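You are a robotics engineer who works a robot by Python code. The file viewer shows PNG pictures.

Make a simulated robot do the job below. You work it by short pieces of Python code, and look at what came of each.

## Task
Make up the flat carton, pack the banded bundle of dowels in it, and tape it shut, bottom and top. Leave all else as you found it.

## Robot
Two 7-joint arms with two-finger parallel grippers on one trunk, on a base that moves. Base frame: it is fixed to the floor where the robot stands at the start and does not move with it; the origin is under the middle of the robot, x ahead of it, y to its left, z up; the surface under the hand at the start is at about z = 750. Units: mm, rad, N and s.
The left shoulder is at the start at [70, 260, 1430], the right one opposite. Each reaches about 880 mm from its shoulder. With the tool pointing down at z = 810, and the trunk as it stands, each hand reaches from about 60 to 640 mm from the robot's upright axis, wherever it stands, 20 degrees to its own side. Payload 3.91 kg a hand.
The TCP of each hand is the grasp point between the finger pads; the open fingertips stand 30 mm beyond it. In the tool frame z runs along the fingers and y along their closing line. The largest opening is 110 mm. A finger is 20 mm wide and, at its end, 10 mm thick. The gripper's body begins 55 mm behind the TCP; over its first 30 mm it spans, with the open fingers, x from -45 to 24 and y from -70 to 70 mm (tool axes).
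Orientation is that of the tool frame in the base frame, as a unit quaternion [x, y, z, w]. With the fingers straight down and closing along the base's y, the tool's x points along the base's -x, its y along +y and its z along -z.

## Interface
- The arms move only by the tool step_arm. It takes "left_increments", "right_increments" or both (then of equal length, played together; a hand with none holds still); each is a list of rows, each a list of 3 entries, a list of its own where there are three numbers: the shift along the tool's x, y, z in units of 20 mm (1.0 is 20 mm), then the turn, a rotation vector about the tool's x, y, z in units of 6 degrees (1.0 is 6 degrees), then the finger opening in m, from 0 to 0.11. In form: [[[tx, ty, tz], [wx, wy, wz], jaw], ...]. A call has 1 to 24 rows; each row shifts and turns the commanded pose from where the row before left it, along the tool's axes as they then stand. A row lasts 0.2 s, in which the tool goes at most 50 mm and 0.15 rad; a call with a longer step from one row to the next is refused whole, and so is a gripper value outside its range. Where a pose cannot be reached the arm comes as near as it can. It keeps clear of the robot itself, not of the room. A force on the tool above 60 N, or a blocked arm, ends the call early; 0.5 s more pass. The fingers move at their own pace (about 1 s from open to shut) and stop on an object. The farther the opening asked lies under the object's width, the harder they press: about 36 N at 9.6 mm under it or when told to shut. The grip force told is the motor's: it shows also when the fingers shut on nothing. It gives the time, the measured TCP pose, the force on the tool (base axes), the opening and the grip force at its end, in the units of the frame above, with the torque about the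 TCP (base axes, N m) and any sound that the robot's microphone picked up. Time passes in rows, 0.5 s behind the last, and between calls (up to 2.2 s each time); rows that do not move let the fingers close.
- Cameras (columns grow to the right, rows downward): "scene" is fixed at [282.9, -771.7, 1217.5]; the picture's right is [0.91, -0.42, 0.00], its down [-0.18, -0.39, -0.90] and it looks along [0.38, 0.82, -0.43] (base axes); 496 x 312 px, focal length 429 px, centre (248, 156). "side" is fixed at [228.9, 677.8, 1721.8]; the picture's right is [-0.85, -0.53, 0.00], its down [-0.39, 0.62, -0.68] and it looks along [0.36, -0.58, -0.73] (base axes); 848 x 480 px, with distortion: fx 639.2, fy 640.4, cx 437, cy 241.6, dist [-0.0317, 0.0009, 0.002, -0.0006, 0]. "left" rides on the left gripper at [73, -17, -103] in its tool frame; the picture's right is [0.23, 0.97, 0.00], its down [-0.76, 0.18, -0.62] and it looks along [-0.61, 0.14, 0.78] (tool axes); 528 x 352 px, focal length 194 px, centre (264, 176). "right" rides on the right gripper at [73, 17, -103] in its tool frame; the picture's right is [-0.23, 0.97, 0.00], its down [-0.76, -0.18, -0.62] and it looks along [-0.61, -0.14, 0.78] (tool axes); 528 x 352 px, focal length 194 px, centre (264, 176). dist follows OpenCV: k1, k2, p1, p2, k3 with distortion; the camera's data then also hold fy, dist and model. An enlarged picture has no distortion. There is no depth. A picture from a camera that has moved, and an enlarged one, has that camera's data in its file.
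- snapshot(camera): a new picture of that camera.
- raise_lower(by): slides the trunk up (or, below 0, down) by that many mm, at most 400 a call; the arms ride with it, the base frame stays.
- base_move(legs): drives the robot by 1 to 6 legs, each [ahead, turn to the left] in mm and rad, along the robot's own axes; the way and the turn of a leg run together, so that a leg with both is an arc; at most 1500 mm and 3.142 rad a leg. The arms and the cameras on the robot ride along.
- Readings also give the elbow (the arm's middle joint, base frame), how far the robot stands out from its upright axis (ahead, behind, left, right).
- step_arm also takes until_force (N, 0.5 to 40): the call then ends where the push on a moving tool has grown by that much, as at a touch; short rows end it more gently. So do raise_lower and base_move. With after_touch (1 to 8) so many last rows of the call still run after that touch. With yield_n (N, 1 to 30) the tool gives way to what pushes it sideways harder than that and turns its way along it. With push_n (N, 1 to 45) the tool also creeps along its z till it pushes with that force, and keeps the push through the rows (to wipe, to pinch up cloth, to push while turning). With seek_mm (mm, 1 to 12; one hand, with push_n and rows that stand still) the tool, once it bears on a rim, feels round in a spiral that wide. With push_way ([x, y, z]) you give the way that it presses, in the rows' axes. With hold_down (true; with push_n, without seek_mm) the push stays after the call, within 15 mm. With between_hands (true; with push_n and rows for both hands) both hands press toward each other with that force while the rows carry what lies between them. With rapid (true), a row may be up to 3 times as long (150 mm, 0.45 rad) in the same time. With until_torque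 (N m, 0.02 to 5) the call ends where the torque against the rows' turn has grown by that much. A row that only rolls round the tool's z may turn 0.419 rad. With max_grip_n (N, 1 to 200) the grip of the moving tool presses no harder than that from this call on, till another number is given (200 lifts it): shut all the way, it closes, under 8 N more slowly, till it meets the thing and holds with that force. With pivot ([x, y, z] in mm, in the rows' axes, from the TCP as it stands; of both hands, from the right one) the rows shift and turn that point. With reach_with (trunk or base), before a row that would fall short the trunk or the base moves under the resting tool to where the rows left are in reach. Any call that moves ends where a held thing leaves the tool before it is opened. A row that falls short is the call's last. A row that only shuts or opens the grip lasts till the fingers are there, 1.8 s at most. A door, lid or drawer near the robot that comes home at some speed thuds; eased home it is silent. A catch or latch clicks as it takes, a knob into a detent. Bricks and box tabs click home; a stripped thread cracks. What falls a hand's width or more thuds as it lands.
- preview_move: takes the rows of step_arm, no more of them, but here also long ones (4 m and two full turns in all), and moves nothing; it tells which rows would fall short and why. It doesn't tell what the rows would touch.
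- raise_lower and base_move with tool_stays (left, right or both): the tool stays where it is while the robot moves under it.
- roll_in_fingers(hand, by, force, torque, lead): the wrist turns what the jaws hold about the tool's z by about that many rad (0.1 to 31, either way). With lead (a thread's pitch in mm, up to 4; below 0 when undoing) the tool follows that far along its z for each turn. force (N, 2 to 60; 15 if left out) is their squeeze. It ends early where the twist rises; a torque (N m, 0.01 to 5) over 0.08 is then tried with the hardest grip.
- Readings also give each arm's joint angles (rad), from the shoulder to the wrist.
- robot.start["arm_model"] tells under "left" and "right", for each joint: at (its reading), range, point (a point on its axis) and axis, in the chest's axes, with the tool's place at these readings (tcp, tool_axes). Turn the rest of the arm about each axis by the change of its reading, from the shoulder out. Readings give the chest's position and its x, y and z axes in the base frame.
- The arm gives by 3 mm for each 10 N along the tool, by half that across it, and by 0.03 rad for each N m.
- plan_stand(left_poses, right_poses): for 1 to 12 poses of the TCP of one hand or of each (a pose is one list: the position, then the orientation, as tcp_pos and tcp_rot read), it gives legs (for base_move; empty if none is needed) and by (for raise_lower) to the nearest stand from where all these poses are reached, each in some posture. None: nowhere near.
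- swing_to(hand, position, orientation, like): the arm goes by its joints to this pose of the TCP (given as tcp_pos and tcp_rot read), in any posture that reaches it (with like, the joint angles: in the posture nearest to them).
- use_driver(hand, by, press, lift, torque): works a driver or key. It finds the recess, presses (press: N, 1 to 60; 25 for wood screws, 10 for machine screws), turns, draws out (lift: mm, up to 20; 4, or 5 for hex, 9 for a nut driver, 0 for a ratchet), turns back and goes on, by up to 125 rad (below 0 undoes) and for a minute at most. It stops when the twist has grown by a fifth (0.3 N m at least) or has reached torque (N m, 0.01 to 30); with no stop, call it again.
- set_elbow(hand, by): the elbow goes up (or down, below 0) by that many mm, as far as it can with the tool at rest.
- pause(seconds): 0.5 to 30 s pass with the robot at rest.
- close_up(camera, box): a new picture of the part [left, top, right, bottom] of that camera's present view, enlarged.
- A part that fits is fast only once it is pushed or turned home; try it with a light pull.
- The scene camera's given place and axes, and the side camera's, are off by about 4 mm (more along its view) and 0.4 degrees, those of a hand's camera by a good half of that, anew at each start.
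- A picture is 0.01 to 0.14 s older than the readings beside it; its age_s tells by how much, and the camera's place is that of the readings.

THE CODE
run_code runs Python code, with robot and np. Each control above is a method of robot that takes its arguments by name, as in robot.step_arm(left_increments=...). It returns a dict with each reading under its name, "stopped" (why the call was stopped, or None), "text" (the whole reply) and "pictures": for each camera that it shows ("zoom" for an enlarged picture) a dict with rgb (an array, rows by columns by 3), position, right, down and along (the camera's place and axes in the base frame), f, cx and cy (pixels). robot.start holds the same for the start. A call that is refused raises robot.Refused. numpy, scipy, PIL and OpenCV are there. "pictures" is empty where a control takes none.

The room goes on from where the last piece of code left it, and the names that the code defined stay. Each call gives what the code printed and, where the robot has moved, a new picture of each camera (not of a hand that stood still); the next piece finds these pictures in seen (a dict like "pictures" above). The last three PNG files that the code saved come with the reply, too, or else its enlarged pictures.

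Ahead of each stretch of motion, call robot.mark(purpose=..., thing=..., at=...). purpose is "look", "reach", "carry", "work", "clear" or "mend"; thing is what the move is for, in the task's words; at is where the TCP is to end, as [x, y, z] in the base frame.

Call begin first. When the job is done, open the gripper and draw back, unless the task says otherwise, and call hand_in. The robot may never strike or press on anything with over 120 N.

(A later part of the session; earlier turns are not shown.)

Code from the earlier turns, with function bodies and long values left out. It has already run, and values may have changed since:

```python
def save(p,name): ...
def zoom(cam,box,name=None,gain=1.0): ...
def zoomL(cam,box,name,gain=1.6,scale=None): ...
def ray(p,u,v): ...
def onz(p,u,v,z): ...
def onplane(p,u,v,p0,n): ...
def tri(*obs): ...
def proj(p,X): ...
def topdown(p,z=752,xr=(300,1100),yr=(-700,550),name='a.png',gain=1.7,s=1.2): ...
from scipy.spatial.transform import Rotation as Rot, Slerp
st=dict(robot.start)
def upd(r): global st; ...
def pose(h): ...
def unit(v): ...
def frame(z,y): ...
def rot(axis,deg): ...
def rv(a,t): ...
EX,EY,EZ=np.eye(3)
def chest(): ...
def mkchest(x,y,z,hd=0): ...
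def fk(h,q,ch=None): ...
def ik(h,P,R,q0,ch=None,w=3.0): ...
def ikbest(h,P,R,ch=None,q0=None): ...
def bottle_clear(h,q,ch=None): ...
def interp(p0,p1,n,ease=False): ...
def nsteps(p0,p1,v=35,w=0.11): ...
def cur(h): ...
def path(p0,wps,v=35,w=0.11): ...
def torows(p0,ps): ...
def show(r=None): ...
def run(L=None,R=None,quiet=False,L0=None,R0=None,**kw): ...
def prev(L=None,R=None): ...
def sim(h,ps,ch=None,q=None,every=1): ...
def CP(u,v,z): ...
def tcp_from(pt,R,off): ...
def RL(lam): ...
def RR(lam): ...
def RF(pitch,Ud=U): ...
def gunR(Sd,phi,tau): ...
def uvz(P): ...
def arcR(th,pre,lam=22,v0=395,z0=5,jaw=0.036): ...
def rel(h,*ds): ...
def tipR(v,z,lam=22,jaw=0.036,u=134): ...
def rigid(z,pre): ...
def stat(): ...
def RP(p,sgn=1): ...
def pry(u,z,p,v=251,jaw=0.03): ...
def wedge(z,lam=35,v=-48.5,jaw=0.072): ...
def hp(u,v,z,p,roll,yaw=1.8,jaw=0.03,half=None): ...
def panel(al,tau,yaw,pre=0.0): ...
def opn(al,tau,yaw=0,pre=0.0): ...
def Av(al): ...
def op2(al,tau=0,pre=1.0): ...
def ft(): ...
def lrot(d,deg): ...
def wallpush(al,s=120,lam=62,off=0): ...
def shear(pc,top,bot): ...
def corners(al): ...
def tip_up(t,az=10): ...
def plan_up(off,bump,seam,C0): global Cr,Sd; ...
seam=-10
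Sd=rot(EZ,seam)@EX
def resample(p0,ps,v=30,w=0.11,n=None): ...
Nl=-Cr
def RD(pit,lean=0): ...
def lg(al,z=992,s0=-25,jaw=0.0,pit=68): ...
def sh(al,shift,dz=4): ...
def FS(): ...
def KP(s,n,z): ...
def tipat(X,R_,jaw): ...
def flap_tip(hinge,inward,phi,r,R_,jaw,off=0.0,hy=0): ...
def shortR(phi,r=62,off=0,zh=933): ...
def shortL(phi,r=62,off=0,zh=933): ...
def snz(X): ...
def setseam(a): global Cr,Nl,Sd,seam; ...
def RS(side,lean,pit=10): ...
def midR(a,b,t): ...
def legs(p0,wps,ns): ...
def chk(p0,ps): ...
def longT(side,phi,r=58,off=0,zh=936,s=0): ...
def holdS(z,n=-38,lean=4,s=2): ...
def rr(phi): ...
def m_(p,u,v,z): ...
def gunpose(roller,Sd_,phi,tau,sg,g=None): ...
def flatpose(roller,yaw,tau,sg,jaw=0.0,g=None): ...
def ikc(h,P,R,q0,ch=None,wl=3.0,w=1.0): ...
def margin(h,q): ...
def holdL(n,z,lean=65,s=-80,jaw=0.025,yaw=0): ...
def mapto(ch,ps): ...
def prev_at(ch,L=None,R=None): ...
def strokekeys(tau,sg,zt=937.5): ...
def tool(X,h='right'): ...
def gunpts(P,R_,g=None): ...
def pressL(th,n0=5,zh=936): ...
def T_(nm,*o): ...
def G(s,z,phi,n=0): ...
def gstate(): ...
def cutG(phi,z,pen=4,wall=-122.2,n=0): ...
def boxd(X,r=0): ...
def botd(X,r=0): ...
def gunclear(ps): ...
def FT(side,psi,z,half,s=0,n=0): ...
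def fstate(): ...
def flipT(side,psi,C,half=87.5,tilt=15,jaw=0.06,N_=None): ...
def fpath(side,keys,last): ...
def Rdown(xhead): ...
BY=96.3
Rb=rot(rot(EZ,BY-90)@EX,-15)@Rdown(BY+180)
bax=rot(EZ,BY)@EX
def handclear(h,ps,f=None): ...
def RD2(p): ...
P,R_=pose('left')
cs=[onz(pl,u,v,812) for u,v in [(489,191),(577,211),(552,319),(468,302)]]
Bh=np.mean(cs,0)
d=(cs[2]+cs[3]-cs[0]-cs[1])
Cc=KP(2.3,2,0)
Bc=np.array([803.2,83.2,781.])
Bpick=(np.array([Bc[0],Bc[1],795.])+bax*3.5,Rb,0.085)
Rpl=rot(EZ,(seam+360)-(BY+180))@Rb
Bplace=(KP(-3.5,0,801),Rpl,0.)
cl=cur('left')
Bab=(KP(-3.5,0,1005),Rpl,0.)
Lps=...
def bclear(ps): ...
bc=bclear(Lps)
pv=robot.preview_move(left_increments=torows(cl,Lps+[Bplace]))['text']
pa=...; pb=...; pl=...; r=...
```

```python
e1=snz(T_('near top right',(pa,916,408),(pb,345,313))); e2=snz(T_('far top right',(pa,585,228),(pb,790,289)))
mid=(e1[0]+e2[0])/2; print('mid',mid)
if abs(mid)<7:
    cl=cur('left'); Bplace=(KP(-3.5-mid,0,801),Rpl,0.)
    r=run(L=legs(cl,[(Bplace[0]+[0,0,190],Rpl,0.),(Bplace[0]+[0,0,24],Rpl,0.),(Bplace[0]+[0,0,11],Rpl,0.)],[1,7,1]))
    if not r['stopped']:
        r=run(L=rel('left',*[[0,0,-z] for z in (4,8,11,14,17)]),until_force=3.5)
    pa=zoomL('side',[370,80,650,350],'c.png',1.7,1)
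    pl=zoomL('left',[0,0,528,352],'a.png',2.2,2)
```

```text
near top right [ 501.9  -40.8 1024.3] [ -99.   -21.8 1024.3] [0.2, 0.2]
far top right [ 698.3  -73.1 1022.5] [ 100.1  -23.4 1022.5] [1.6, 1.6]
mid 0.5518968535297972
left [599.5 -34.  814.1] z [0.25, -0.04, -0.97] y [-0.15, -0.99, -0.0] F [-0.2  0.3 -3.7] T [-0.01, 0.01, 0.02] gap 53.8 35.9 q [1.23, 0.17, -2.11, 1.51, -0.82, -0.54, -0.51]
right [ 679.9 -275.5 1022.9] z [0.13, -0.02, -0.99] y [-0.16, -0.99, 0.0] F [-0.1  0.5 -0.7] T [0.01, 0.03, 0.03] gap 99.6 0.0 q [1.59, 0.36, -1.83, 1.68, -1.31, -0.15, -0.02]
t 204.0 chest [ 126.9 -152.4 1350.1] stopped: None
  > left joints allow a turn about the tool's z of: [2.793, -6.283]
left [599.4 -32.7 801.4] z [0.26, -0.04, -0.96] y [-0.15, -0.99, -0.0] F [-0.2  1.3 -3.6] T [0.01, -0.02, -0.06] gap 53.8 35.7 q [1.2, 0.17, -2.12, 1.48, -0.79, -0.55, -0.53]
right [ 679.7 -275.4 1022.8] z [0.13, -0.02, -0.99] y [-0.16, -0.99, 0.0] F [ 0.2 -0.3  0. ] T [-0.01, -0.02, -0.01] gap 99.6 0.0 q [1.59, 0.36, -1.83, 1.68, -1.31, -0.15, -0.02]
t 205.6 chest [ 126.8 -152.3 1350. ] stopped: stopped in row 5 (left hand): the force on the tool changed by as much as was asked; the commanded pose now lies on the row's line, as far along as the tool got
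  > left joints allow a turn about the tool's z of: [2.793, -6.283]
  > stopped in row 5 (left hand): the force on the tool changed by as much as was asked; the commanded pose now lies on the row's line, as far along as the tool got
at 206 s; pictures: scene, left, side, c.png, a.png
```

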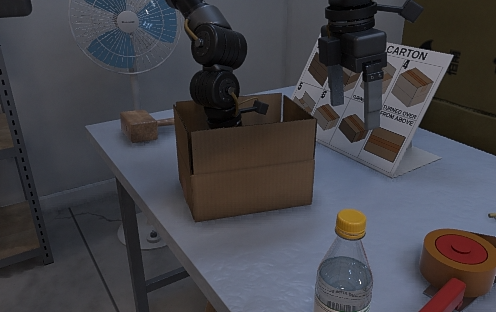

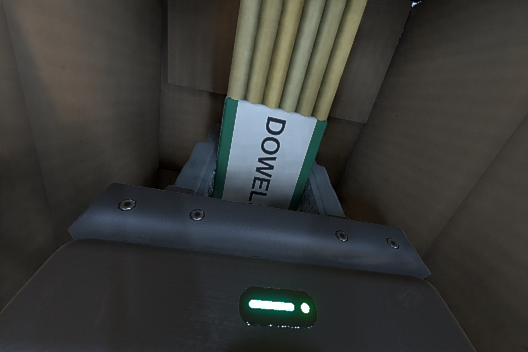

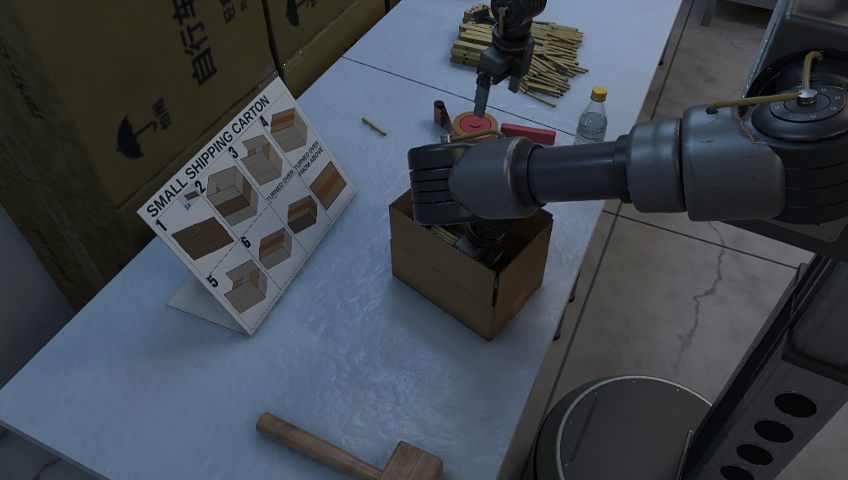

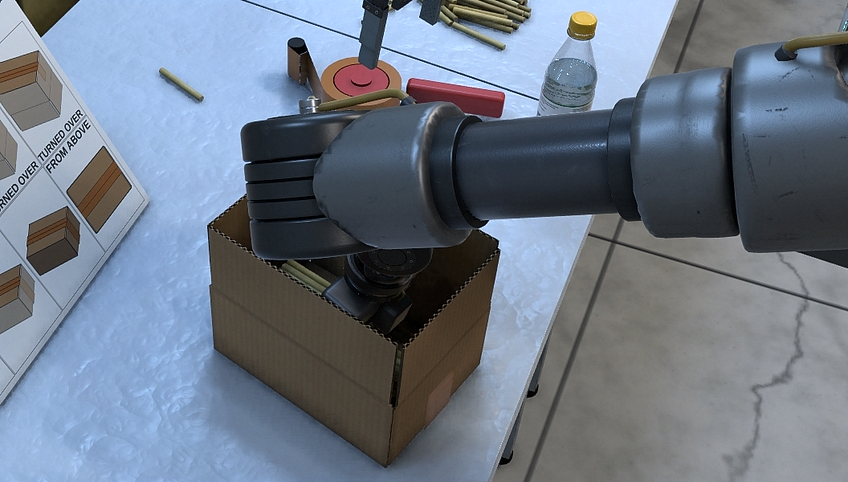

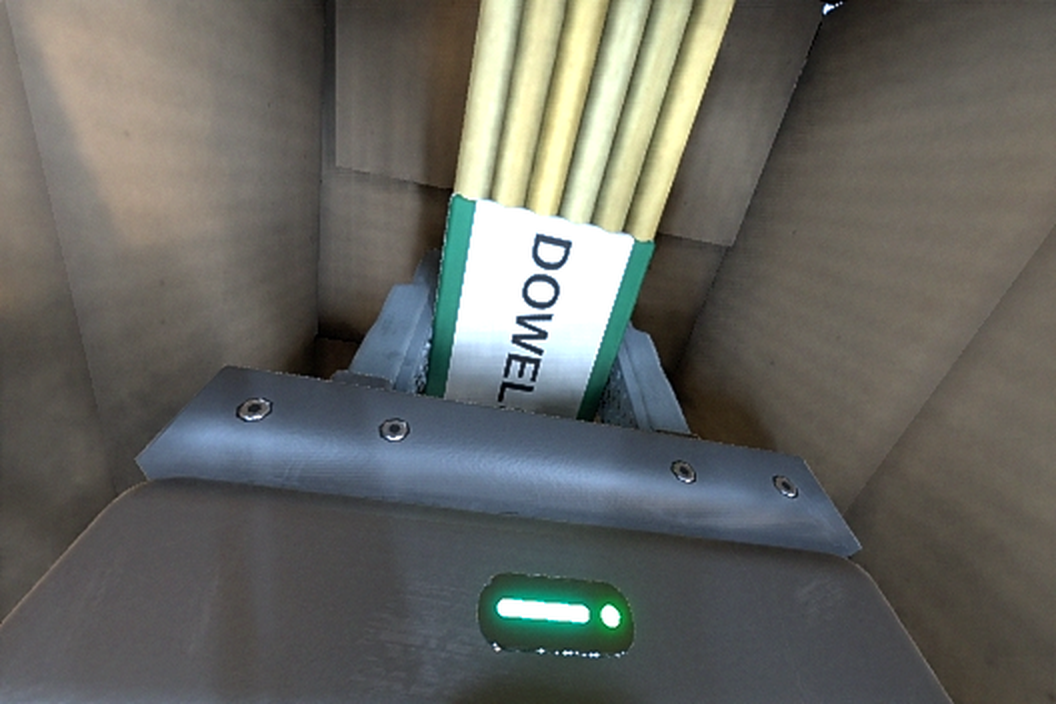

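```python
ZS,ZL=849.5,852.5
def sR(th,r=68,off=0,n=-37):
    f=np.radians(th); X=KP(120,n,ZS)+r*(np.cos(f)*EZ-np.sin(f)*Sd)+(1.5+off)*(np.cos(f)*Sd+np.sin(f)*EZ)
    return tipat(X-55*Sd,RS(-1,4),0.11)
def sL(th,r=62,off=0,n=-11): return flap_tip(KP(-120,n,ZS),Sd,th,r,RD2(45),0.10,off)
cl,cr=cur('left'),cur('right')
o0=(cl[0]+[0,0,-1.],cl[1],0.078)
Lo=resample(o0,legs(o0,[(cl[0]+[0,0,60],cl[1],0.078),(KP(-12,0,960),cl[1],0.078),tipat(KP(-60,-4,962),midR(cl[1],RD2(45),0.35),0.10),tipat(KP(-125,-9,962),midR(cl[1],RD2(45),0.8),0.10),tipat(KP(-142,-11,945),RD2(45),0.1),sL(0,72,8)],[3,4,4,4,2,2]),v=27)
n_=len(Lo)
Ro=resample(cr,legs(cr,[tipat(KP(92,-110,985),midR(cr[1],RS(-1,4),0.8),0.11),tipat(KP(82,-45,962),RS(-1,4),0.11),sR(0,72,8)],[8,4,3]),n=n_)
chk(o0,Lo);chk(cr,Ro)
tL=[0,5,11,18,27,38,50,62,72,80,86,90,90,90,90]; tR=[0,5,11,18,24,30,36,43,51,60,70,80,88,95,101]
Lf=[sL(t,np.interp(t,[0,45,90],[72,62,56])) for t in tL]; Rf=[sR(t,np.interp(t,[0,45,90],[72,67,65])) for t in tR]
chk(Lo[-1],Lf); chk(Ro[-1],Rf)
def handpts(h,p):
    j=p[2]*500+6
    L_=[([80,17 if h=='right' else -17,-112],22),([0,0,-130],42),([0,0,-165],45),([0,0,-195],52),([-36,0,-72],16)]+[([0,s*j,z],10) for s in(1,-1) for z in(22,5,-15,-35,-52)]+[([x,y,z],12) for x in(-13,13) for y in(-48,-20,20,48) for z in(-66,-90)]
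    return [(p[0]+p[1]@np.array(o),r_) for o,r_ in L_]
def hh(Ls,Rs): 
    n=max(len(Ls),len(Rs)); Ls=Ls+[Ls[-1]]*(n-len(Ls)); Rs=Rs+[Rs[-1]]*(n-len(Rs))
    return [round(min(np.linalg.norm(a-b)-ra-rb for a,ra in handpts('left',l) for b,rb in handpts('right',r_))) for l,r_ in zip(Ls,Rs)]
print(n_,hh(Lo+Lf,Ro+Rf))
def shell(X,r=0,short=True):
    s,n,z=snz(X); dz=max(z-939,0); d=np.hypot(np.hypot(max(abs(s)-117,0),max(abs(abs(n)-86)-1.5,0)),dz)
    if short: d=min(d,np.hypot(np.hypot(max(abs(n)-82,0),max(abs(abs(s)-120)-1.5,0)),dz))
    return d-r
print('L',[round(min(shell(*x) for x in handpts('left',p))) for p in Lo],[round(min(shell(*x,False) for x in handpts('left',p))) for p in Lf])
print('R',[round(min(shell(*x) for x in handpts('right',p))) for p in Ro],[round(min(shell(*x,False) for x in handpts('right',p))) for p in Rf])
sim('left',Lo+Lf,every=5); sim('right',Ro+Rf,every=5)
prev(L=Lo+Lf,R=Ro+Rf)
```

```text
max step 27 mm 0.102 rad
max step 36 mm 0.133 rad
max step 14 mm 0.000 rad
max step 12 mm 0.000 rad
13 [162, 150, 143, 136, 118, 102, 111, 120, 119, 122, 133, 148, 138, 122, 110, 95, 79, 62, 47, 37, 30, 24, 20, 15, 12, 11, 10, 10]
L [23, 23, 24, 29, 29, 18, 20, 25, 28, 24, 20, 18, 10] [14, 10, 8, 8, 7, 7, 7, 8, 7, 8, 8, 8, 8, 8, 8]
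R [81, 74, 68, 64, 61, 59, 58, 56, 54, 43, 30, 23, 4] [36, 36, 36, 36, 36, 36, 36, 35, 34, 34, 28, 21, 17, 16, 16]
l 0 [599.4 -32.7 827.3] err 0.0 [1.25, 0.18, -2.1, 1.56, -0.85, -0.55, -0.48] elb [ 528.   178.7 1216.6] bottle 314
l 5 [589.7 -32.6 960.7] err 0.0 [1.51, 0.22, -1.99, 1.91, -1.14, -0.47, -0.14] elb [ 548.2  192.1 1313.1] bottle 340
l 10 [461.9 -21.4 985.4] err 35.0 [1.64, -0.37, -2.54, 2.43, -1.44, -1.01, 1.21] elb [ 535.6  -18.1 1348.1] bottle 370
l 11 [442.1 -20.3 968.1] err 71.2 [1.59, -0.36, -2.54, 2.38, -1.44, -1.02, 1.16] elb [ 536.2  -15.2 1331.6] bottle 359
l 12 [445.8 -21.1 942.7] err 68.3 [1.42, -0.16, -2.54, 2.27, -1.44, -1.25, 0.92] elb [ 546.1   58.6 1269.6] bottle 367
l 13 [453.7 -22.3 942.7] err 63.3 [1.43, -0.17, -2.54, 2.26, -1.44, -1.24, 0.93] elb [ 546.3   54.1 1273.5] bottle 363
l 14 [460.5 -23.4 942. ] err 58.9 [1.44, -0.18, -2.54, 2.25, -1.44, -1.23, 0.93] elb [ 546.2   51.7 1275.1] bottle 361
l 15 [468.4 -24.6 940.3] err 53.6 [1.44, -0.18, -2.54, 2.23, -1.44, -1.23, 0.93] elb [ 546.    50.3 1275.3] bottle 358
l 16 [477.1 -26.  937.2] err 47.4 [1.43, -0.18, -2.54, 2.21, -1.44, -1.23, 0.92] elb [ 545.6   50.  1273.5] bottle 354
l 17 [487.5 -27.6 931.5] err 39.7 [1.42, -0.18, -2.54, 2.18, -1.44, -1.24, 0.91] elb [ 544.7   50.8 1268.6] bottle 350
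l 18 [498.4 -29.3 922.4] err 30.8 [1.39, -0.18, -2.54, 2.14, -1.44, -1.25, 0.88] elb [ 542.9   52.6 1259.8] bottle 345
l 19 [506.8 -30.6 911.9] err 23.1 [1.36, -0.17, -2.54, 2.09, -1.44, -1.27, 0.86] elb [ 540.4   54.6 1249.2] bottle 340
l 20 [512.  -31.4 902.5] err 17.3 [1.34, -0.17, -2.54, 2.06, -1.44, -1.28, 0.84] elb [ 537.9   56.1 1239.8] bottle 337
l 21 [514.9 -31.9 894.3] err 13.1 [1.31, -0.16, -2.54, 2.03, -1.44, -1.29, 0.83] elb [ 535.4   57.3 1231.5] bottle 335
l 22 [516.4 -32.1 887.5] err 10.1 [1.3, -0.16, -2.54, 2.0, -1.44, -1.3, 0.82] elb [ 533.2   58.4 1224.6] bottle 334
l 23 [517.  -32.2 882.4] err 8.0 [1.28, -0.16, -2.54, 1.99, -1.44, -1.31, 0.81] elb [ 531.4   59.2 1219.3] bottle 333
l 24 [517.2 -32.2 878.9] err 6.8 [1.27, -0.15, -2.54, 1.98, -1.44, -1.32, 0.8] elb [ 530.2   59.7 1215.8] bottle 332
l 25 [517.2 -32.2 878.9] err 6.8 [1.27, -0.15, -2.54, 1.98, -1.44, -1.32, 0.8] elb [ 530.2   59.7 1215.8] bottle 332
l 26 [517.2 -32.2 878.9] err 6.8 [1.27, -0.15, -2.54, 1.98, -1.44, -1.32, 0.8] elb [ 530.2   59.7 1215.8] bottle 332
l 27 [517.2 -32.2 878.9] err 6.8 [1.27, -0.15, -2.54, 1.98, -1.44, -1.32, 0.8] elb [ 530.2   59.7 1215.8] bottle 332
r 0 [ 679.3 -263.1 1022. ] err 0.0 [1.58, 0.32, -1.81, 1.65, -1.33, -0.14, 0.11] elb [ 587.6 -474.3 1344.2] bottle 188
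r 5 [ 677.6 -201.4 1017.8] err 0.0 [1.51, 0.18, -1.72, 1.47, -1.4, -0.09, 0.74] elb [ 592.5 -419.5 1324.1] bottle 234
r 10 [ 676.6 -116.9 1000.2] err 0.0 [1.43, -0.01, -1.64, 1.19, -1.4, -0.1, 1.31] elb [ 584.8 -346.1 1296. ] bottle 284
r 15 [649.3 -81.4 949.2] err 0.0 [1.33, -0.1, -1.67, 1.12, -1.33, -0.17, 1.42] elb [ 571.1 -316.  1258.8] bottle 268
r 20 [617.  -76.3 929.6] err 0.0 [1.28, -0.09, -1.67, 1.22, -1.33, -0.24, 1.51] elb [ 566.5 -318.4 1240.4] bottle 250
r 25 [597.  -73.2 883.2] err 0.0 [1.2, -0.11, -1.73, 1.19, -1.25, -0.29, 1.48] elb [ 554.2 -313.4 1210.1] bottle 226
r 27 [597.9 -73.3 868.5] err 0.0 [1.18, -0.11, -1.75, 1.14, -1.22, -0.29, 1.45] elb [ 550.2 -310.7 1202.5] bottle 221
left hand would fall short: row 10, 11, 12, 13, 14, 15, 16, 17, 18, 19, 20, 21, 22, 23, 24 (row 10: joint 2, 3, 5 at its end (1 is at the shoulder); short by 47.0 mm and 0.175 rad; another posture of the arm reaches the last pose; with reach_with the robot looks for a place from which the rows are in reach)
at 206 s; pictures: scene, side
```

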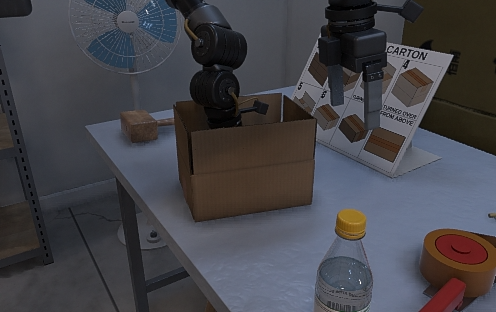

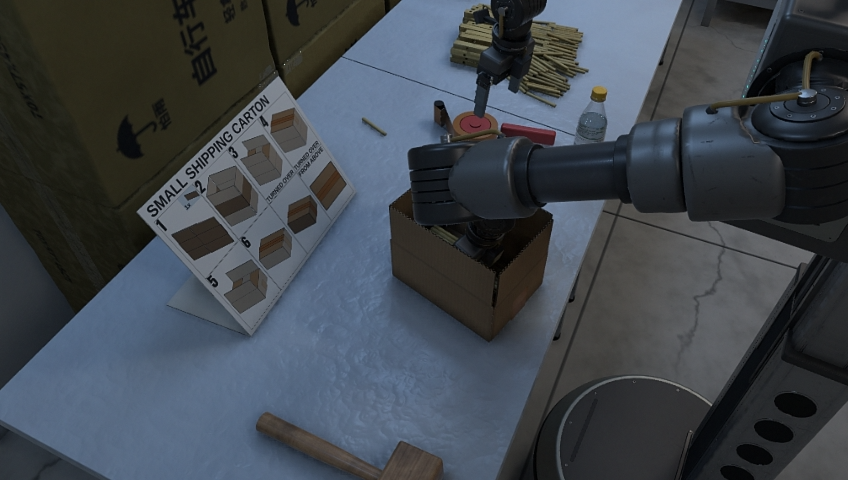

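```python
Lup=(KP(-20,0,995),cl[1],0.10)
qa=sim('left',interp(cl,Lup,5),every=9)
Lsw=tipat(KP(-140,-11,965),RD2(45),0.1)
for q0 in ([0,0.3,-0.7,2.2,-0.3,-1.3,-1.0],[0.5,0.8,-1.2,2.3,-0.6,-1.4,-0.5],[-0.4,0.0,-0.3,2.2,0,-1.0,-2.5]):
    qb,e=ik('left',Lsw[0],Lsw[1],q0); print('==',e,np.round(qb,2).tolist(),fk('left',qb)[2][3])
    print([(np.round(snz(fk('left',qa+(qb-qa)*t)[0])).tolist(),round(min(shell(*x) for x in handpts('left',(*fk('left',qa+(qb-qa)*t)[:2],0.1))))) for t in np.linspace(0,1,7)])
    def lT(side,phi,r,off=0): return longT(side,phi,r,off,ZL)
    Lgo=legs(Lf[-1],[tipat(KP(-95,-6,885),RD2(45),0.1),tipat(KP(-115,10,965),midR(RD2(45),RS(1,45),0.2),0.09),tipat(KP(-60,100,975),midR(RD2(45),RS(1,45),0.75),0.09),tipat(KP(-8,112,950),RS(1,45),0.09),lT(1,0,76,8)],[2,4,12,6,2])
    sim('left',[sL(0,72,8)]+Lf+Lgo+[lT(1,90,58)],q=qb,every=6)
print(np.degrees(Rot.from_matrix(RD2(45).T@RS(1,45)).magnitude()))
```

```text
-1.84, 2.27, -0.45, -1.57, -0.96] elb [ 426.7  294.4 1127.6] bottle 362
l 24 [496.7  19.5 993.3] err 0.0 [0.51, 0.53, -1.33, 2.41, 1.12, -1.91, -2.48] elb [ 340.7  289.8 1056.2] bottle 420
l 26 [510.7  34.7 995.1] err 15.8 [0.57, 0.54, -1.36, 2.37, 1.44, -1.98, -2.59] elb [ 356.2  294.  1067.9] bottle 438
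l 27 [517.7  42.3 996. ] err 32.2 [0.49, 0.53, -1.25, 2.35, 1.44, -1.98, -2.61] elb [ 337.5  288.9 1053.9] bottle 445
l 28 [524.6  49.9 996.9] err 48.8 [0.42, 0.51, -1.15, 2.33, 1.44, -1.98, -2.62] elb [ 321.2  281.3 1041.4] bottle 451
l 29 [531.6  57.4 997.8] err 65.3 [0.36, 0.48, -1.05, 2.31, 1.44, -1.98, -2.63] elb [ 306.7  271.2 1029.9] bottle 457
l 30 [538.6  65.  998.7] err 68.8 [0.07, -0.36, 0.2, 2.14, 0.02, -1.98, -2.61] elb [244.1 -11.3 996.9] bottle 461
l 31 [545.6  72.6 999.6] err 80.3 [0.11, -0.37, 0.25, 2.08, 0.03, -1.98, -2.58] elb [ 257.6  -13.3 1000.4] bottle 456
l 32 [ 552.6   80.2 1000.5] err 91.3 [0.15, -0.37, 0.28, 2.02, 0.07, -1.98, -2.55] elb [ 271.4  -11.4 1003.1] bottle 451
l 33 [ 559.6   87.8 1001.4] err 101.9 [0.2, -0.37, 0.33, 1.96, 0.09, -1.98, -2.51] elb [ 286.7   -9.1 1006.7] bottle 446
l 34 [568.9  89.5 996.4] err 105.1 [0.25, -0.37, 0.37, 1.88, 0.11, -1.98, -2.48] elb [ 304.2   -6.8 1011.9] bottle 441
l 35 [578.3  91.3 991.3] err 107.3 [0.31, -0.37, 0.43, 1.78, 0.11, -1.98, -2.44] elb [ 323.4   -4.  1018.7] bottle 437
l 36 [587.7  93.  986.3] err 108.5 [0.38, -0.37, 0.5, 1.68, 0.1, -1.98, -2.39] elb [ 344.3   -0.7 1027.4] bottle 434
l 37 [597.   94.8 981.3] err 108.3 [0.45, -0.37, 0.59, 1.58, 0.05, -1.98, -2.32] elb [ 365.9    3.  1038.1] bottle 432
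l 38 [606.4  96.5 976.2] err 106.8 [0.52, -0.37, 0.69, 1.48, -0.0, -1.98, -2.24] elb [ 386.1    8.5 1049.2] bottle 434
l 39 [615.8  98.3 971.2] err 103.8 [0.59, -0.33, 0.75, 1.34, -0.0, -1.98, -2.18] elb [ 407.9   24.7 1060.1] bottle 446
l 40 [619.   92.8 960.5] err 93.7 [0.59, -0.33, 0.75, 1.32, -0.0, -1.98, -2.19] elb [ 408.    25.5 1059.9] bottle 447
l 41 [622.2  87.4 949.7] err 83.6 [0.59, -0.33, 0.76, 1.3, -0.0, -1.98, -2.19] elb [ 407.9   26.1 1059.6] bottle 447
l 42 [610.7  14.1 881.9] err 26.4 [0.46, -0.37, 0.53, 1.32, 0.36, -1.98, -2.41] elb [ 368.3    1.7 1040. ] bottle 431
== 2.7589630137997996 [0.84, 0.51, -1.83, 2.48, -0.37, -1.84, -1.15] [ 419.   286.2 1113. ]
[([-20.0, 0.0, 995.0], 35), ([-38.0, -36.0, 973.0], 12), ([-59.0, -62.0, 966.0], 28), ([-79.0, -73.0, 968.0], 41), ([-101.0, -67.0, 975.0], 30), ([-127.0, -46.0, 981.0], 15), ([-160.0, -12.0, 984.0], 27)]
l 0 [445.8 -21.1 942.7] err 0.1 [0.88, 0.47, -1.93, 2.37, -0.56, -1.77, -0.88] elb [ 431.5  274.6 1117.9] bottle 376
l 6 [498.4 -29.3 922.4] err 0.0 [0.98, 0.44, -1.94, 2.21, -0.6, -1.59, -0.8] elb [ 457.2  265.1 1142.1] bottle 347
l 12 [517.2 -32.2 878.9] err 0.0 [1.17, 0.23, -2.28, 2.04, -0.61, -1.47, -0.41] elb [ 510.6  198.8 1187. ] bottle 332
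l 18 [484.4 -17.7 927.3] err 0.1 [0.96, 0.51, -1.96, 2.27, -0.33, -1.57, -0.98] elb [ 443.8  289.2 1143.7] bottle 362
l 24 [496.7  19.5 993.3] err 0.0 [0.6, 0.55, -1.45, 2.41, 1.22, -1.9, -2.47] elb [ 360.1  296.  1071.8] bottle 420
l 26 [510.7  34.7 995.1] err 15.8 [0.57, 0.54, -1.36, 2.37, 1.44, -1.98, -2.59] elb [ 356.2  294.  1067.9] bottle 438
l 27 [517.7  42.3 996. ] err 32.2 [0.49, 0.53, -1.25, 2.35, 1.44, -1.98, -2.61] elb [ 337.5  288.9 1053.9] bottle 445
l 28 [524.6  49.9 996.9] err 48.8 [0.42, 0.51, -1.15, 2.33, 1.44, -1.98, -2.62] elb [ 321.2  281.3 1041.4] bottle 451
l 29 [531.6  57.4 997.8] err 65.3 [0.36, 0.48, -1.05, 2.31, 1.44, -1.98, -2.63] elb [ 306.7  271.2 1029.9] bottle 457
l 30 [538.6  65.  998.7] err 68.8 [0.07, -0.36, 0.2, 2.14, 0.02, -1.98, -2.61] elb [244.1 -11.3 996.9] bottle 461
l 31 [545.6  72.6 999.6] err 80.3 [0.11, -0.37, 0.25, 2.08, 0.03, -1.98, -2.58] elb [ 257.6  -13.3 1000.4] bottle 456
l 32 [ 552.6   80.2 1000.5] err 91.3 [0.15, -0.37, 0.28, 2.02, 0.07, -1.98, -2.55] elb [ 271.4  -11.4 1003.1] bottle 451
l 33 [ 559.6   87.8 1001.4] err 101.9 [0.2, -0.37, 0.33, 1.96, 0.09, -1.98, -2.51] elb [ 286.7   -9.1 1006.7] bottle 446
l 34 [568.9  89.5 996.4] err 105.1 [0.25, -0.37, 0.37, 1.88, 0.11, -1.98, -2.48] elb [ 304.2   -6.8 1011.9] bottle 441
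l 35 [578.3  91.3 991.3] err 107.3 [0.31, -0.37, 0.43, 1.78, 0.11, -1.98, -2.44] elb [ 323.4   -4.  1018.7] bottle 437
l 36 [587.7  93.  986.3] err 108.5 [0.38, -0.37, 0.5, 1.68, 0.1, -1.98, -2.39] elb [ 344.3   -0.7 1027.4] bottle 434
l 37 [597.   94.8 981.3] err 108.3 [0.45, -0.37, 0.59, 1.58, 0.05, -1.98, -2.32] elb [ 365.9    3.  1038.1] bottle 432
l 38 [606.4  96.5 976.2] err 106.8 [0.52, -0.37, 0.69, 1.48, -0.0, -1.98, -2.24] elb [ 386.1    8.5 1049.2] bottle 434
l 39 [615.8  98.3 971.2] err 103.8 [0.59, -0.33, 0.75, 1.34, -0.0, -1.98, -2.18] elb [ 407.9   24.7 1060.1] bottle 446
l 40 [619.   92.8 960.5] err 93.7 [0.59, -0.33, 0.75, 1.32, -0.0, -1.98, -2.19] elb [ 408.    25.5 1059.9] bottle 447
l 41 [622.2  87.4 949.7] err 83.6 [0.59, -0.33, 0.76, 1.3, -0.0, -1.98, -2.19] elb [ 407.9   26.1 1059.6] bottle 447
l 42 [610.7  14.1 881.9] err 26.4 [0.46, -0.37, 0.53, 1.32, 0.36, -1.98, -2.41] elb [ 368.3    1.7 1040. ] bottle 431
== 3.963676091037214 [0.6, 0.54, -1.51, 2.48, -0.58, -1.82, -1.24] [ 360.5  291.7 1069.1]
[([-20.0, 0.0, 995.0], 35), ([-43.0, -44.0, 973.0], 16), ([-65.0, -75.0, 966.0], 41), ([-85.0, -87.0, 970.0], 32), ([-104.0, -79.0, 977.0], 28), ([-127.0, -53.0, 982.0], 15), ([-159.0, -12.0, 983.0], 26)]
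l 0 [445.8 -21.1 942.7] err 0.1 [0.66, 0.51, -1.62, 2.37, -0.81, -1.76, -0.91] elb [ 379.1  284.7 1077.5] bottle 376
l 6 [498.4 -29.3 922.4] err 0.0 [0.81, 0.46, -1.68, 2.21, -0.92, -1.6, -0.72] elb [ 422.5  269.3 1104.9] bottle 347
l 12 [517.2 -32.2 878.9] err 0.0 [1.13, 0.22, -2.18, 2.03, -0.95, -1.48, -0.16] elb [ 505.   192.4 1173. ] bottle 332
l 18 [484.4 -17.7 927.3] err 0.2 [0.8, 0.54, -1.72, 2.27, -0.58, -1.57, -0.95] elb [ 408.8  296.9 1111.1] bottle 362
l 24 [496.7  19.5 993.3] err 0.0 [0.42, 0.51, -1.2, 2.41, 1.02, -1.92, -2.49] elb [ 319.7  280.  1040. ] bottle 420
l 26 [510.7  34.7 995.1] err 15.8 [0.57, 0.54, -1.36, 2.37, 1.44, -1.98, -2.59] elb [ 356.2  294.  1067.9] bottle 438
l 27 [517.7  42.3 996. ] err 32.2 [0.49, 0.53, -1.25, 2.35, 1.44, -1.98, -2.61] elb [ 337.5  288.9 1053.9] bottle 445
l 28 [524.6  49.9 996.9] err 48.8 [0.42, 0.51, -1.15, 2.33, 1.44, -1.98, -2.62] elb [ 321.2  281.3 1041.4] bottle 451
l 29 [531.6  57.4 997.8] err 65.3 [0.36, 0.48, -1.05, 2.31, 1.44, -1.98, -2.63] elb [ 306.7  271.2 1029.9] bottle 457
l 30 [538.6  65.  998.7] err 68.8 [0.07, -0.36, 0.2, 2.14, 0.02, -1.98, -2.61] elb [244.1 -11.3 996.9] bottle 461
l 31 [545.6  72.6 999.6] err 80.3 [0.11, -0.37, 0.25, 2.08, 0.03, -1.98, -2.58] elb [ 257.6  -13.3 1000.4] bottle 456
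l 32 [ 552.6   80.2 1000.5] err 91.3 [0.15, -0.37, 0.28, 2.02, 0.07, -1.98, -2.55] elb [ 271.4  -11.4 1003.1] bottle 451
l 33 [ 559.6   87.8 1001.4] err 101.9 [0.2, -0.37, 0.33, 1.96, 0.09, -1.98, -2.51] elb [ 286.7   -9.1 1006.7] bottle 446
l 34 [568.9  89.5 996.4] err 105.1 [0.25, -0.37, 0.37, 1.88, 0.11, -1.98, -2.48] elb [ 304.2   -6.8 1011.9] bottle 441
l 35 [578.3  91.3 991.3] err 107.3 [0.31, -0.37, 0.43, 1.78, 0.11, -1.98, -2.44] elb [ 323.4   -4.  1018.7] bottle 437
l 36 [587.7  93.  986.3] err 108.5 [0.38, -0.37, 0.5, 1.68, 0.1, -1.98, -2.39] elb [ 344.3   -0.7 1027.4] bottle 434
l 37 [597.   94.8 981.3] err 108.3 [0.45, -0.37, 0.59, 1.58, 0.05, -1.98, -2.32] elb [ 365.9    3.  1038.1] bottle 432
l 38 [606.4  96.5 976.2] err 106.8 [0.52, -0.37, 0.69, 1.48, -0.0, -1.98, -2.24] elb [ 386.1    8.5 1049.2] bottle 434
l 39 [615.8  98.3 971.2] err 103.8 [0.59, -0.33, 0.75, 1.34, -0.0, -1.98, -2.18] elb [ 407.9   24.7 1060.1] bottle 446
l 40 [619.   92.8 960.5] err 93.7 [0.59, -0.33, 0.75, 1.32, -0.0, -1.98, -2.19] elb [ 408.    25.5 1059.9] bottle 447
l 41 [622.2  87.4 949.7] err 83.6 [0.59, -0.33, 0.76, 1.3, -0.0, -1.98, -2.19] elb [ 407.9   26.1 1059.6] bottle 447
l 42 [610.7  14.1 881.9] err 26.4 [0.46, -0.37, 0.53, 1.32, 0.36, -1.98, -2.41] elb [ 368.3    1.7 1040. ] bottle 431
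119.99999999999999
at 206 s; pictures: none, as the robot has not moved
```

```python
RLs=rot(Nl,-20)@RS(1,5)
def sL(th,r=62,off=0,n=36): return flap_tip(KP(-120,n,ZS),Sd,th,r,RLs,0.0,off,hy=10)
def lT(side,phi,r,off=0): return longT(side,phi,r,off,ZL)
cl,cr=cur('left'),cur('right')
o0=(cl[0]+[0,0,-1.],cl[1],0.078)
Lo=resample(o0,legs(o0,[(cl[0]+[0,0,65],cl[1],0.078),(KP(-6,0,925),cl[1],0.0),tipat(KP(-50,15,955),midR(cl[1],RLs,0.5),0.0),tipat(KP(-120,32,962),midR(cl[1],RLs,0.92),0.0),tipat(KP(-147,36,948),RLs,0.0),sL(0,72,8)],[3,3,8,8,2,2]),v=27,w=0.115)
n_=len(Lo)
Ro=resample(cr,legs(cr,[tipat(KP(92,-110,985),midR(cr[1],RS(-1,4),0.8),0.11),tipat(KP(82,-45,962),RS(-1,4),0.11),sR(0,72,8)],[8,4,3]),n=n_)
chk(o0,Lo);chk(cr,Ro)
Lf=[sL(t,np.interp(t,[0,45,90],[72,60,52])) for t in tL]
Lgo=resample(Lf[-1],legs(Lf[-1],[tipat(KP(-80,38,890),RLs,0.0),tipat(KP(-72,50,948),midR(RLs,RS(1,45),0.15),0.09),tipat(KP(-40,90,964),midR(RLs,RS(1,45),0.65),0.09),tipat(KP(-10,112,950),RS(1,45),0.09),lT(1,0,76,8)],[2,3,5,4,2]),v=25)
print(n_,len(Lgo),hh(Lo+Lf+Lgo,Ro+Rf))
print('L',[round(min(shell(*x) for x in handpts('left',p))) for p in Lo],[round(min(shell(*x,False) for x in handpts('left',p))) for p in Lf+Lgo])
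print('R',[round(min(shell(*x) for x in handpts('right',p))) for p in Ro])
sim('left',Lo+Lf+Lgo+[lT(1,90,58)],every=6)
prev(L=Lo+Lf+Lgo+[lT(1,90,58)],R=Ro+Rf)
```

```text
max step 26 mm 0.111 rad
max step 24 mm 0.087 rad
20 11 [165, 155, 149, 144, 138, 132, 127, 123, 122, 122, 122, 125, 133, 139, 138, 135, 135, 137, 152, 139, 125, 115, 103, 89, 75, 62, 53, 46, 43, 41, 39, 39, 40, 40, 41, 48, 36, 37, 46, 55, 66, 78, 87, 96, 106, 101]
L [23, 23, 24, 33, 48, 53, 58, 62, 60, 58, 58, 54, 43, 33, 25, 19, 18, 18, 18, 5] [39, 38, 37, 36, 36, 35, 34, 24, 18, 16, 15, 15, 15, 15, 15, 23, 31, 29, 23, 13, 8, 12, 16, 18, 24, 10]
R [83, 78, 74, 70, 67, 64, 62, 61, 59, 58, 57, 56, 55, 54, 49, 35, 30, 29, 13, 4]
l 0 [599.4 -32.7 826.5] err 0.0 [1.25, 0.18, -2.1, 1.56, -0.85, -0.55, -0.48] elb [ 527.9  178.6 1216. ] bottle 314
l 6 [581.6 -25.8 943.5] err 0.0 [1.45, 0.26, -1.98, 1.92, -1.12, -0.52, 0.05] elb [ 541.8  207.2 1291.9] bottle 345
l 12 [534.4  -3.2 985. ] err 0.0 [1.49, 0.36, -1.93, 2.21, -1.23, -0.59, 0.9] elb [ 533.6  241.2 1309.3] bottle 396
l 18 [454.1  27.9 974.6] err 0.2 [1.51, 0.27, -2.21, 2.48, -1.22, -0.9, 1.91] elb [ 542.4  214.3 1310.7] bottle 454
l 24 [501.6  20.4 939.4] err 0.0 [1.41, 0.41, -2.1, 2.25, -1.04, -0.82, 1.46] elb [ 520.3  262.2 1278.7] bottle 431
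l 30 [532.   15.7 886.3] err 0.0 [1.3, 0.44, -2.09, 2.03, -0.84, -0.79, 1.14] elb [ 505.5  271.4 1240.3] bottle 416
l 36 [522.7  22.4 930.4] err 0.0 [1.4, 0.47, -2.08, 2.17, -0.93, -0.76, 1.28] elb [ 510.7  280.9 1275.4] bottle 431
l 42 [584.2  81.  985.7] err 0.0 [1.46, 0.83, -1.94, 1.85, -0.67, 0.17, 0.76] elb [ 435.7  388.4 1307.3] bottle 522
l 46 [610.7  14.1 881.9] err 0.0 [1.2, 0.56, -1.93, 1.39, -0.52, 0.44, 0.65] elb [ 475.2  309.9 1218.9] bottle 450
every row is in reach
at 206 s; pictures: scene, side
```

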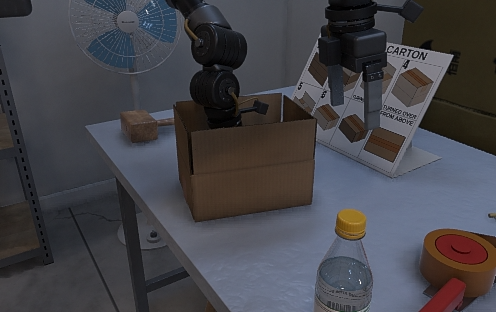

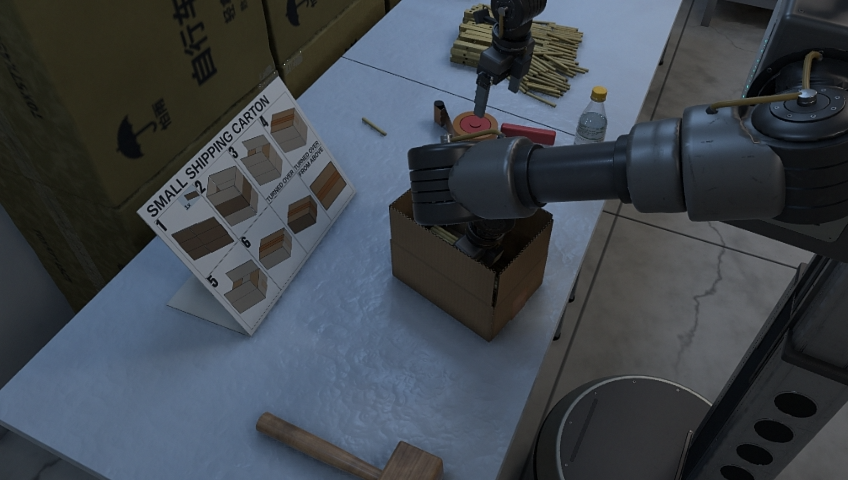

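```python
RLs=rot(Nl,-13)@RS(1,5)
Lo=resample(o0,legs(o0,[(cl[0]+[0,0,70],cl[1],0.078),(KP(-6,0,925),cl[1],0.0),tipat(KP(-50,15,955),midR(cl[1],RLs,0.5),0.0),tipat(KP(-120,32,960),midR(cl[1],RLs,0.92),0.0),tipat(KP(-147,36,946),RLs,0.0),sL(0,72,9)],[3,3,8,8,2,2]),v=27,w=0.115)
Ro=resample(cr,legs(cr,[tipat(KP(92,-110,985),midR(cr[1],RS(-1,4),0.8),0.11),tipat(KP(82,-45,962),RS(-1,4),0.11),sR(0,72,8)],[8,4,3]),n=len(Lo)-3)
Lf=[sL(t,np.interp(t,[0,45,90],[72,60,50])) for t in tL]
h_=hh(Lo[3:]+Lf,Ro+Rf); s_=[round(min(shell(*x) for x in handpts('left',p))) for p in Lo]; print(h_,s_)
if min(h_)>20 and min(s_)>2:
    robot.mark(purpose='clear',thing='bundle of dowels',at=Lo[2][0].tolist())
    r=run(L=[o0,o0,o0]+Lo[:3],quiet=True)
    robot.mark(purpose='reach',thing='carton short flaps (top)',at=Lo[-1][0].tolist())
    r=run(L=Lo[3:],L0=Lo[2],R=Ro); fstate()
    pb=zoomL('scene',[150,20,420,240],'b.png',1.7,3)
    pa=zoomL('side',[370,80,650,350],'c.png',1.7,1)
```

```text
[150, 147, 148, 142, 135, 130, 127, 126, 125, 131, 137, 141, 136, 130, 128, 140, 129, 114, 104, 92, 78, 66, 54, 46, 42, 41, 39, 36, 33, 32, 33, 34] [23, 23, 23, 32, 48, 53, 60, 62, 60, 59, 58, 55, 44, 34, 25, 19, 17, 17, 17, 5]
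left [464.5  25.8 950.5] z [0.21, -0.12, -0.97] y [0.96, -0.15, 0.22] F [-0.1 -0.3  1.1] T [-0.03, 0.01, 0.0] gap 0.1 26.6 q [1.42, 0.4, -2.06, 2.34, -1.18, -0.71, 1.62]
right [672.5 -85.9 951.3] z [0.01, 0.07, -1.0] y [-0.99, 0.15, -0.0] F [0.1 0.2 0. ] T [0.04, 0.03, -0.03] gap 109.6 0.0 q [1.45, -0.13, -1.92, 1.08, -1.15, 0.05, 1.47]
t 211.9 chest [ 126.4 -152.3 1350.4] stopped: None
  > left joints allow a turn about the tool's z of: [4.538, -1.396]
  > right joints allow a turn about the tool's z of: [1.745, -4.887]
left tip [-139.6   35.6  921.4] F [-0.1 -0.3  1.1] T [-0.03, 0.01, 0.0]
right tip [ 76.6 -37.8 921.4] F [0.1 0.2 0. ] T [0.04, 0.03, -0.03]
bottle 287
at 212 s; pictures: scene, right, left, side, b.png, c.png
```

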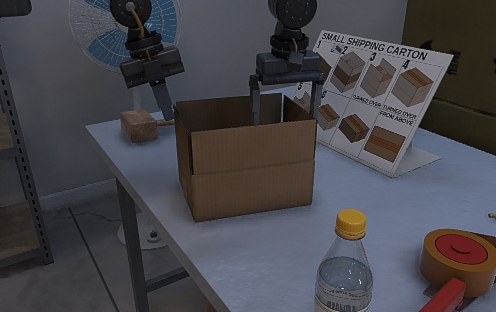

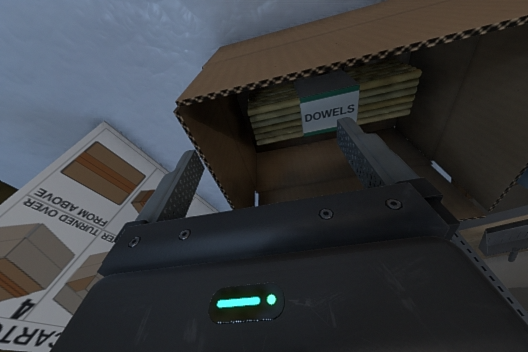

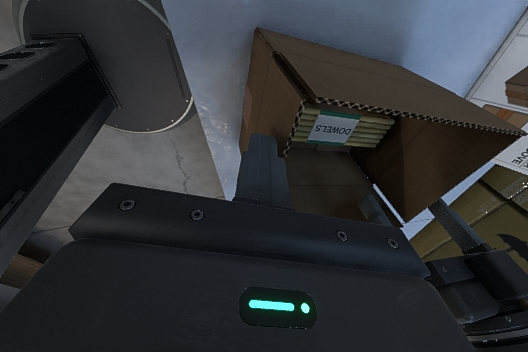

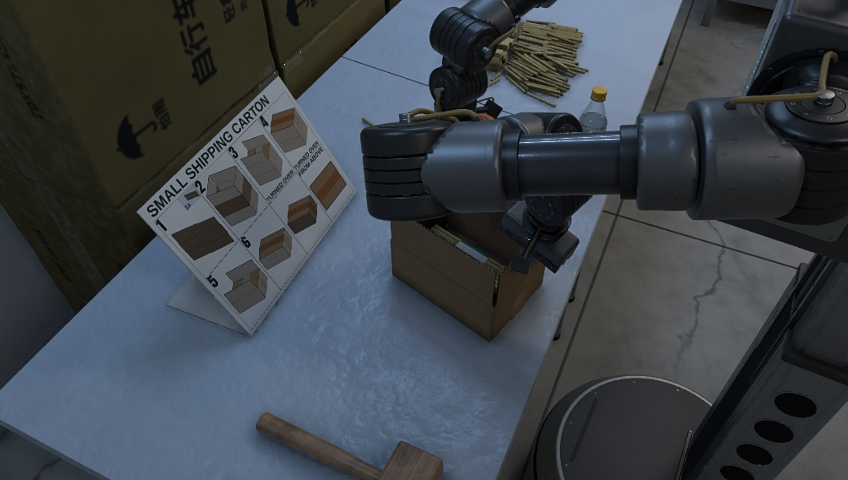

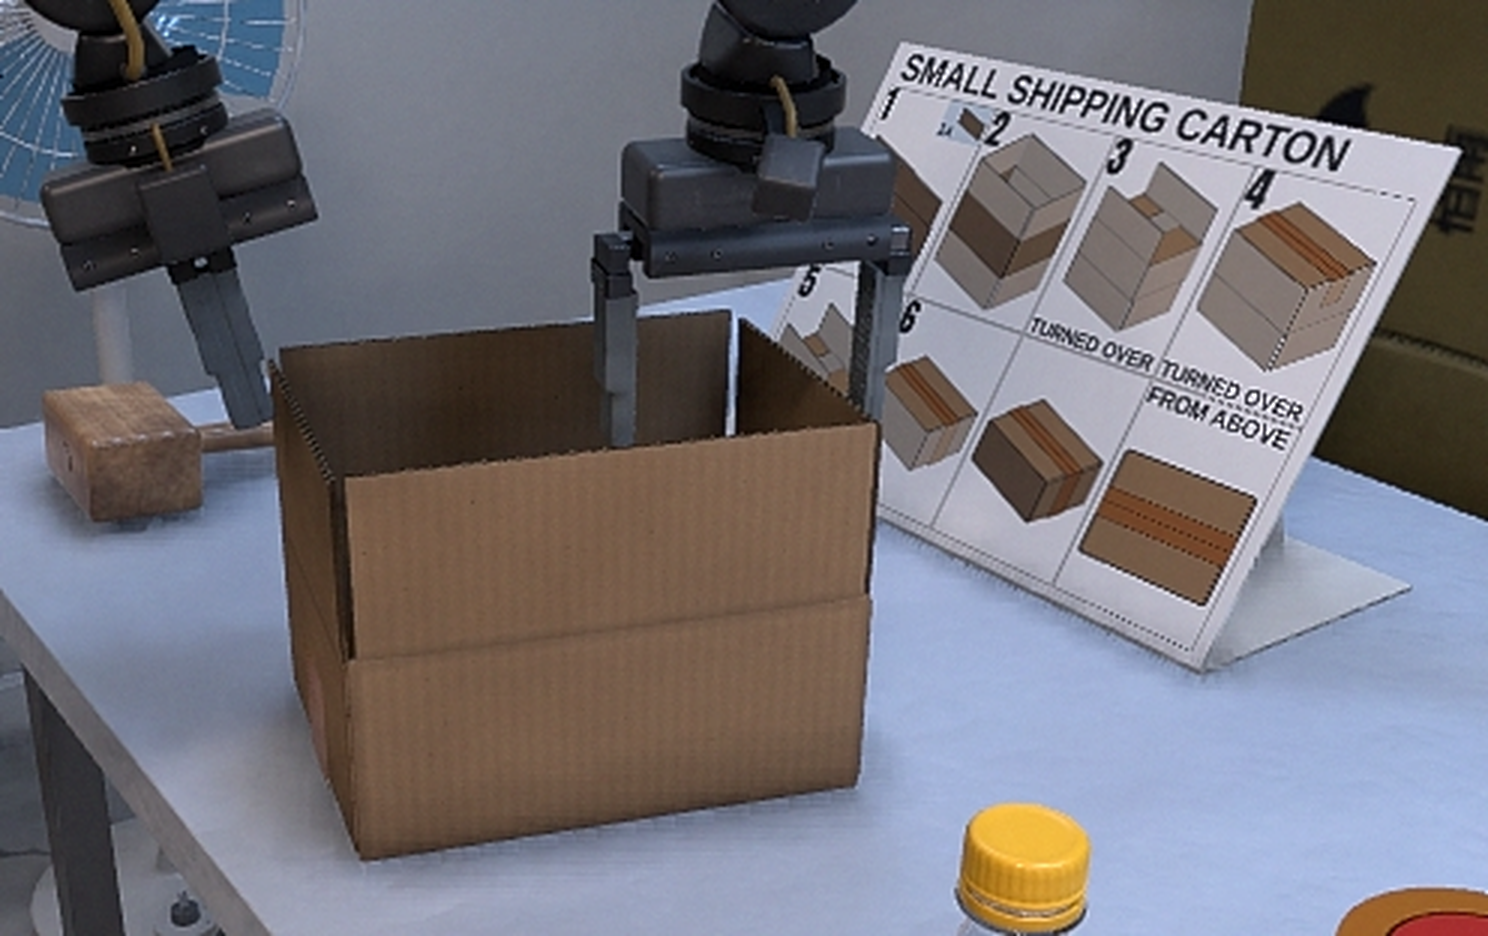

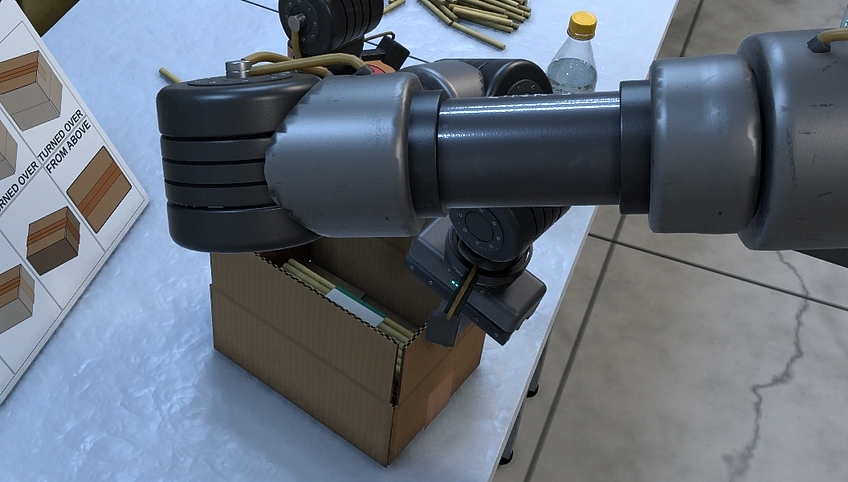

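```python
robot.mark(purpose='work',thing='carton short flaps (top)',at=Rf[-1][0].tolist())
r=run(L=Lf,R=Rf,L0=Lo[-1],R0=Ro[-1]); fstate()
pb=zoomL('scene',[150,20,420,240],'b.png',1.7,3)
pl=zoomL('left',[0,0,528,352],'a.png',2.0,2); pr=zoomL('right',[0,0,528,352],'c.png',2.0,2)
```

```text
left [531.7  14.9 883.9] z [0.21, -0.12, -0.97] y [0.96, -0.15, 0.22] F [0.1 0.4 0. ] T [-0.02, -0.01, 0.02] gap 0.1 27.1 q [1.28, 0.43, -2.0, 1.96, -0.96, -0.63, 1.16]
right [597.7 -72.7 871.8] z [0.01, 0.07, -1.0] y [-0.99, 0.16, -0.0] F [-1.1 -1.1  5.8] T [-0.06, 0.0, -0.11] gap 109.9 0.3 q [1.29, -0.15, -1.97, 1.19, -1.07, -0.14, 1.58]
t 215.1 chest [ 126.5 -151.9 1351.9] stopped: None
  > left joints allow a turn about the tool's z of: [4.363, -1.92]
  > right joints allow a turn about the tool's z of: [1.745, -4.887]
left tip [-71.5  35.2 854.8] F [0.  0.4 0. ] T [-0.02, -0.01, 0.02]
right tip [  0.7 -36.4 841.9] F [-0.9 -1.3  5.8] T [-0.06, 0.0, -0.11]
bottle 257
at 215 s; pictures: scene, right, left, side, b.png, a.png, c.png
```

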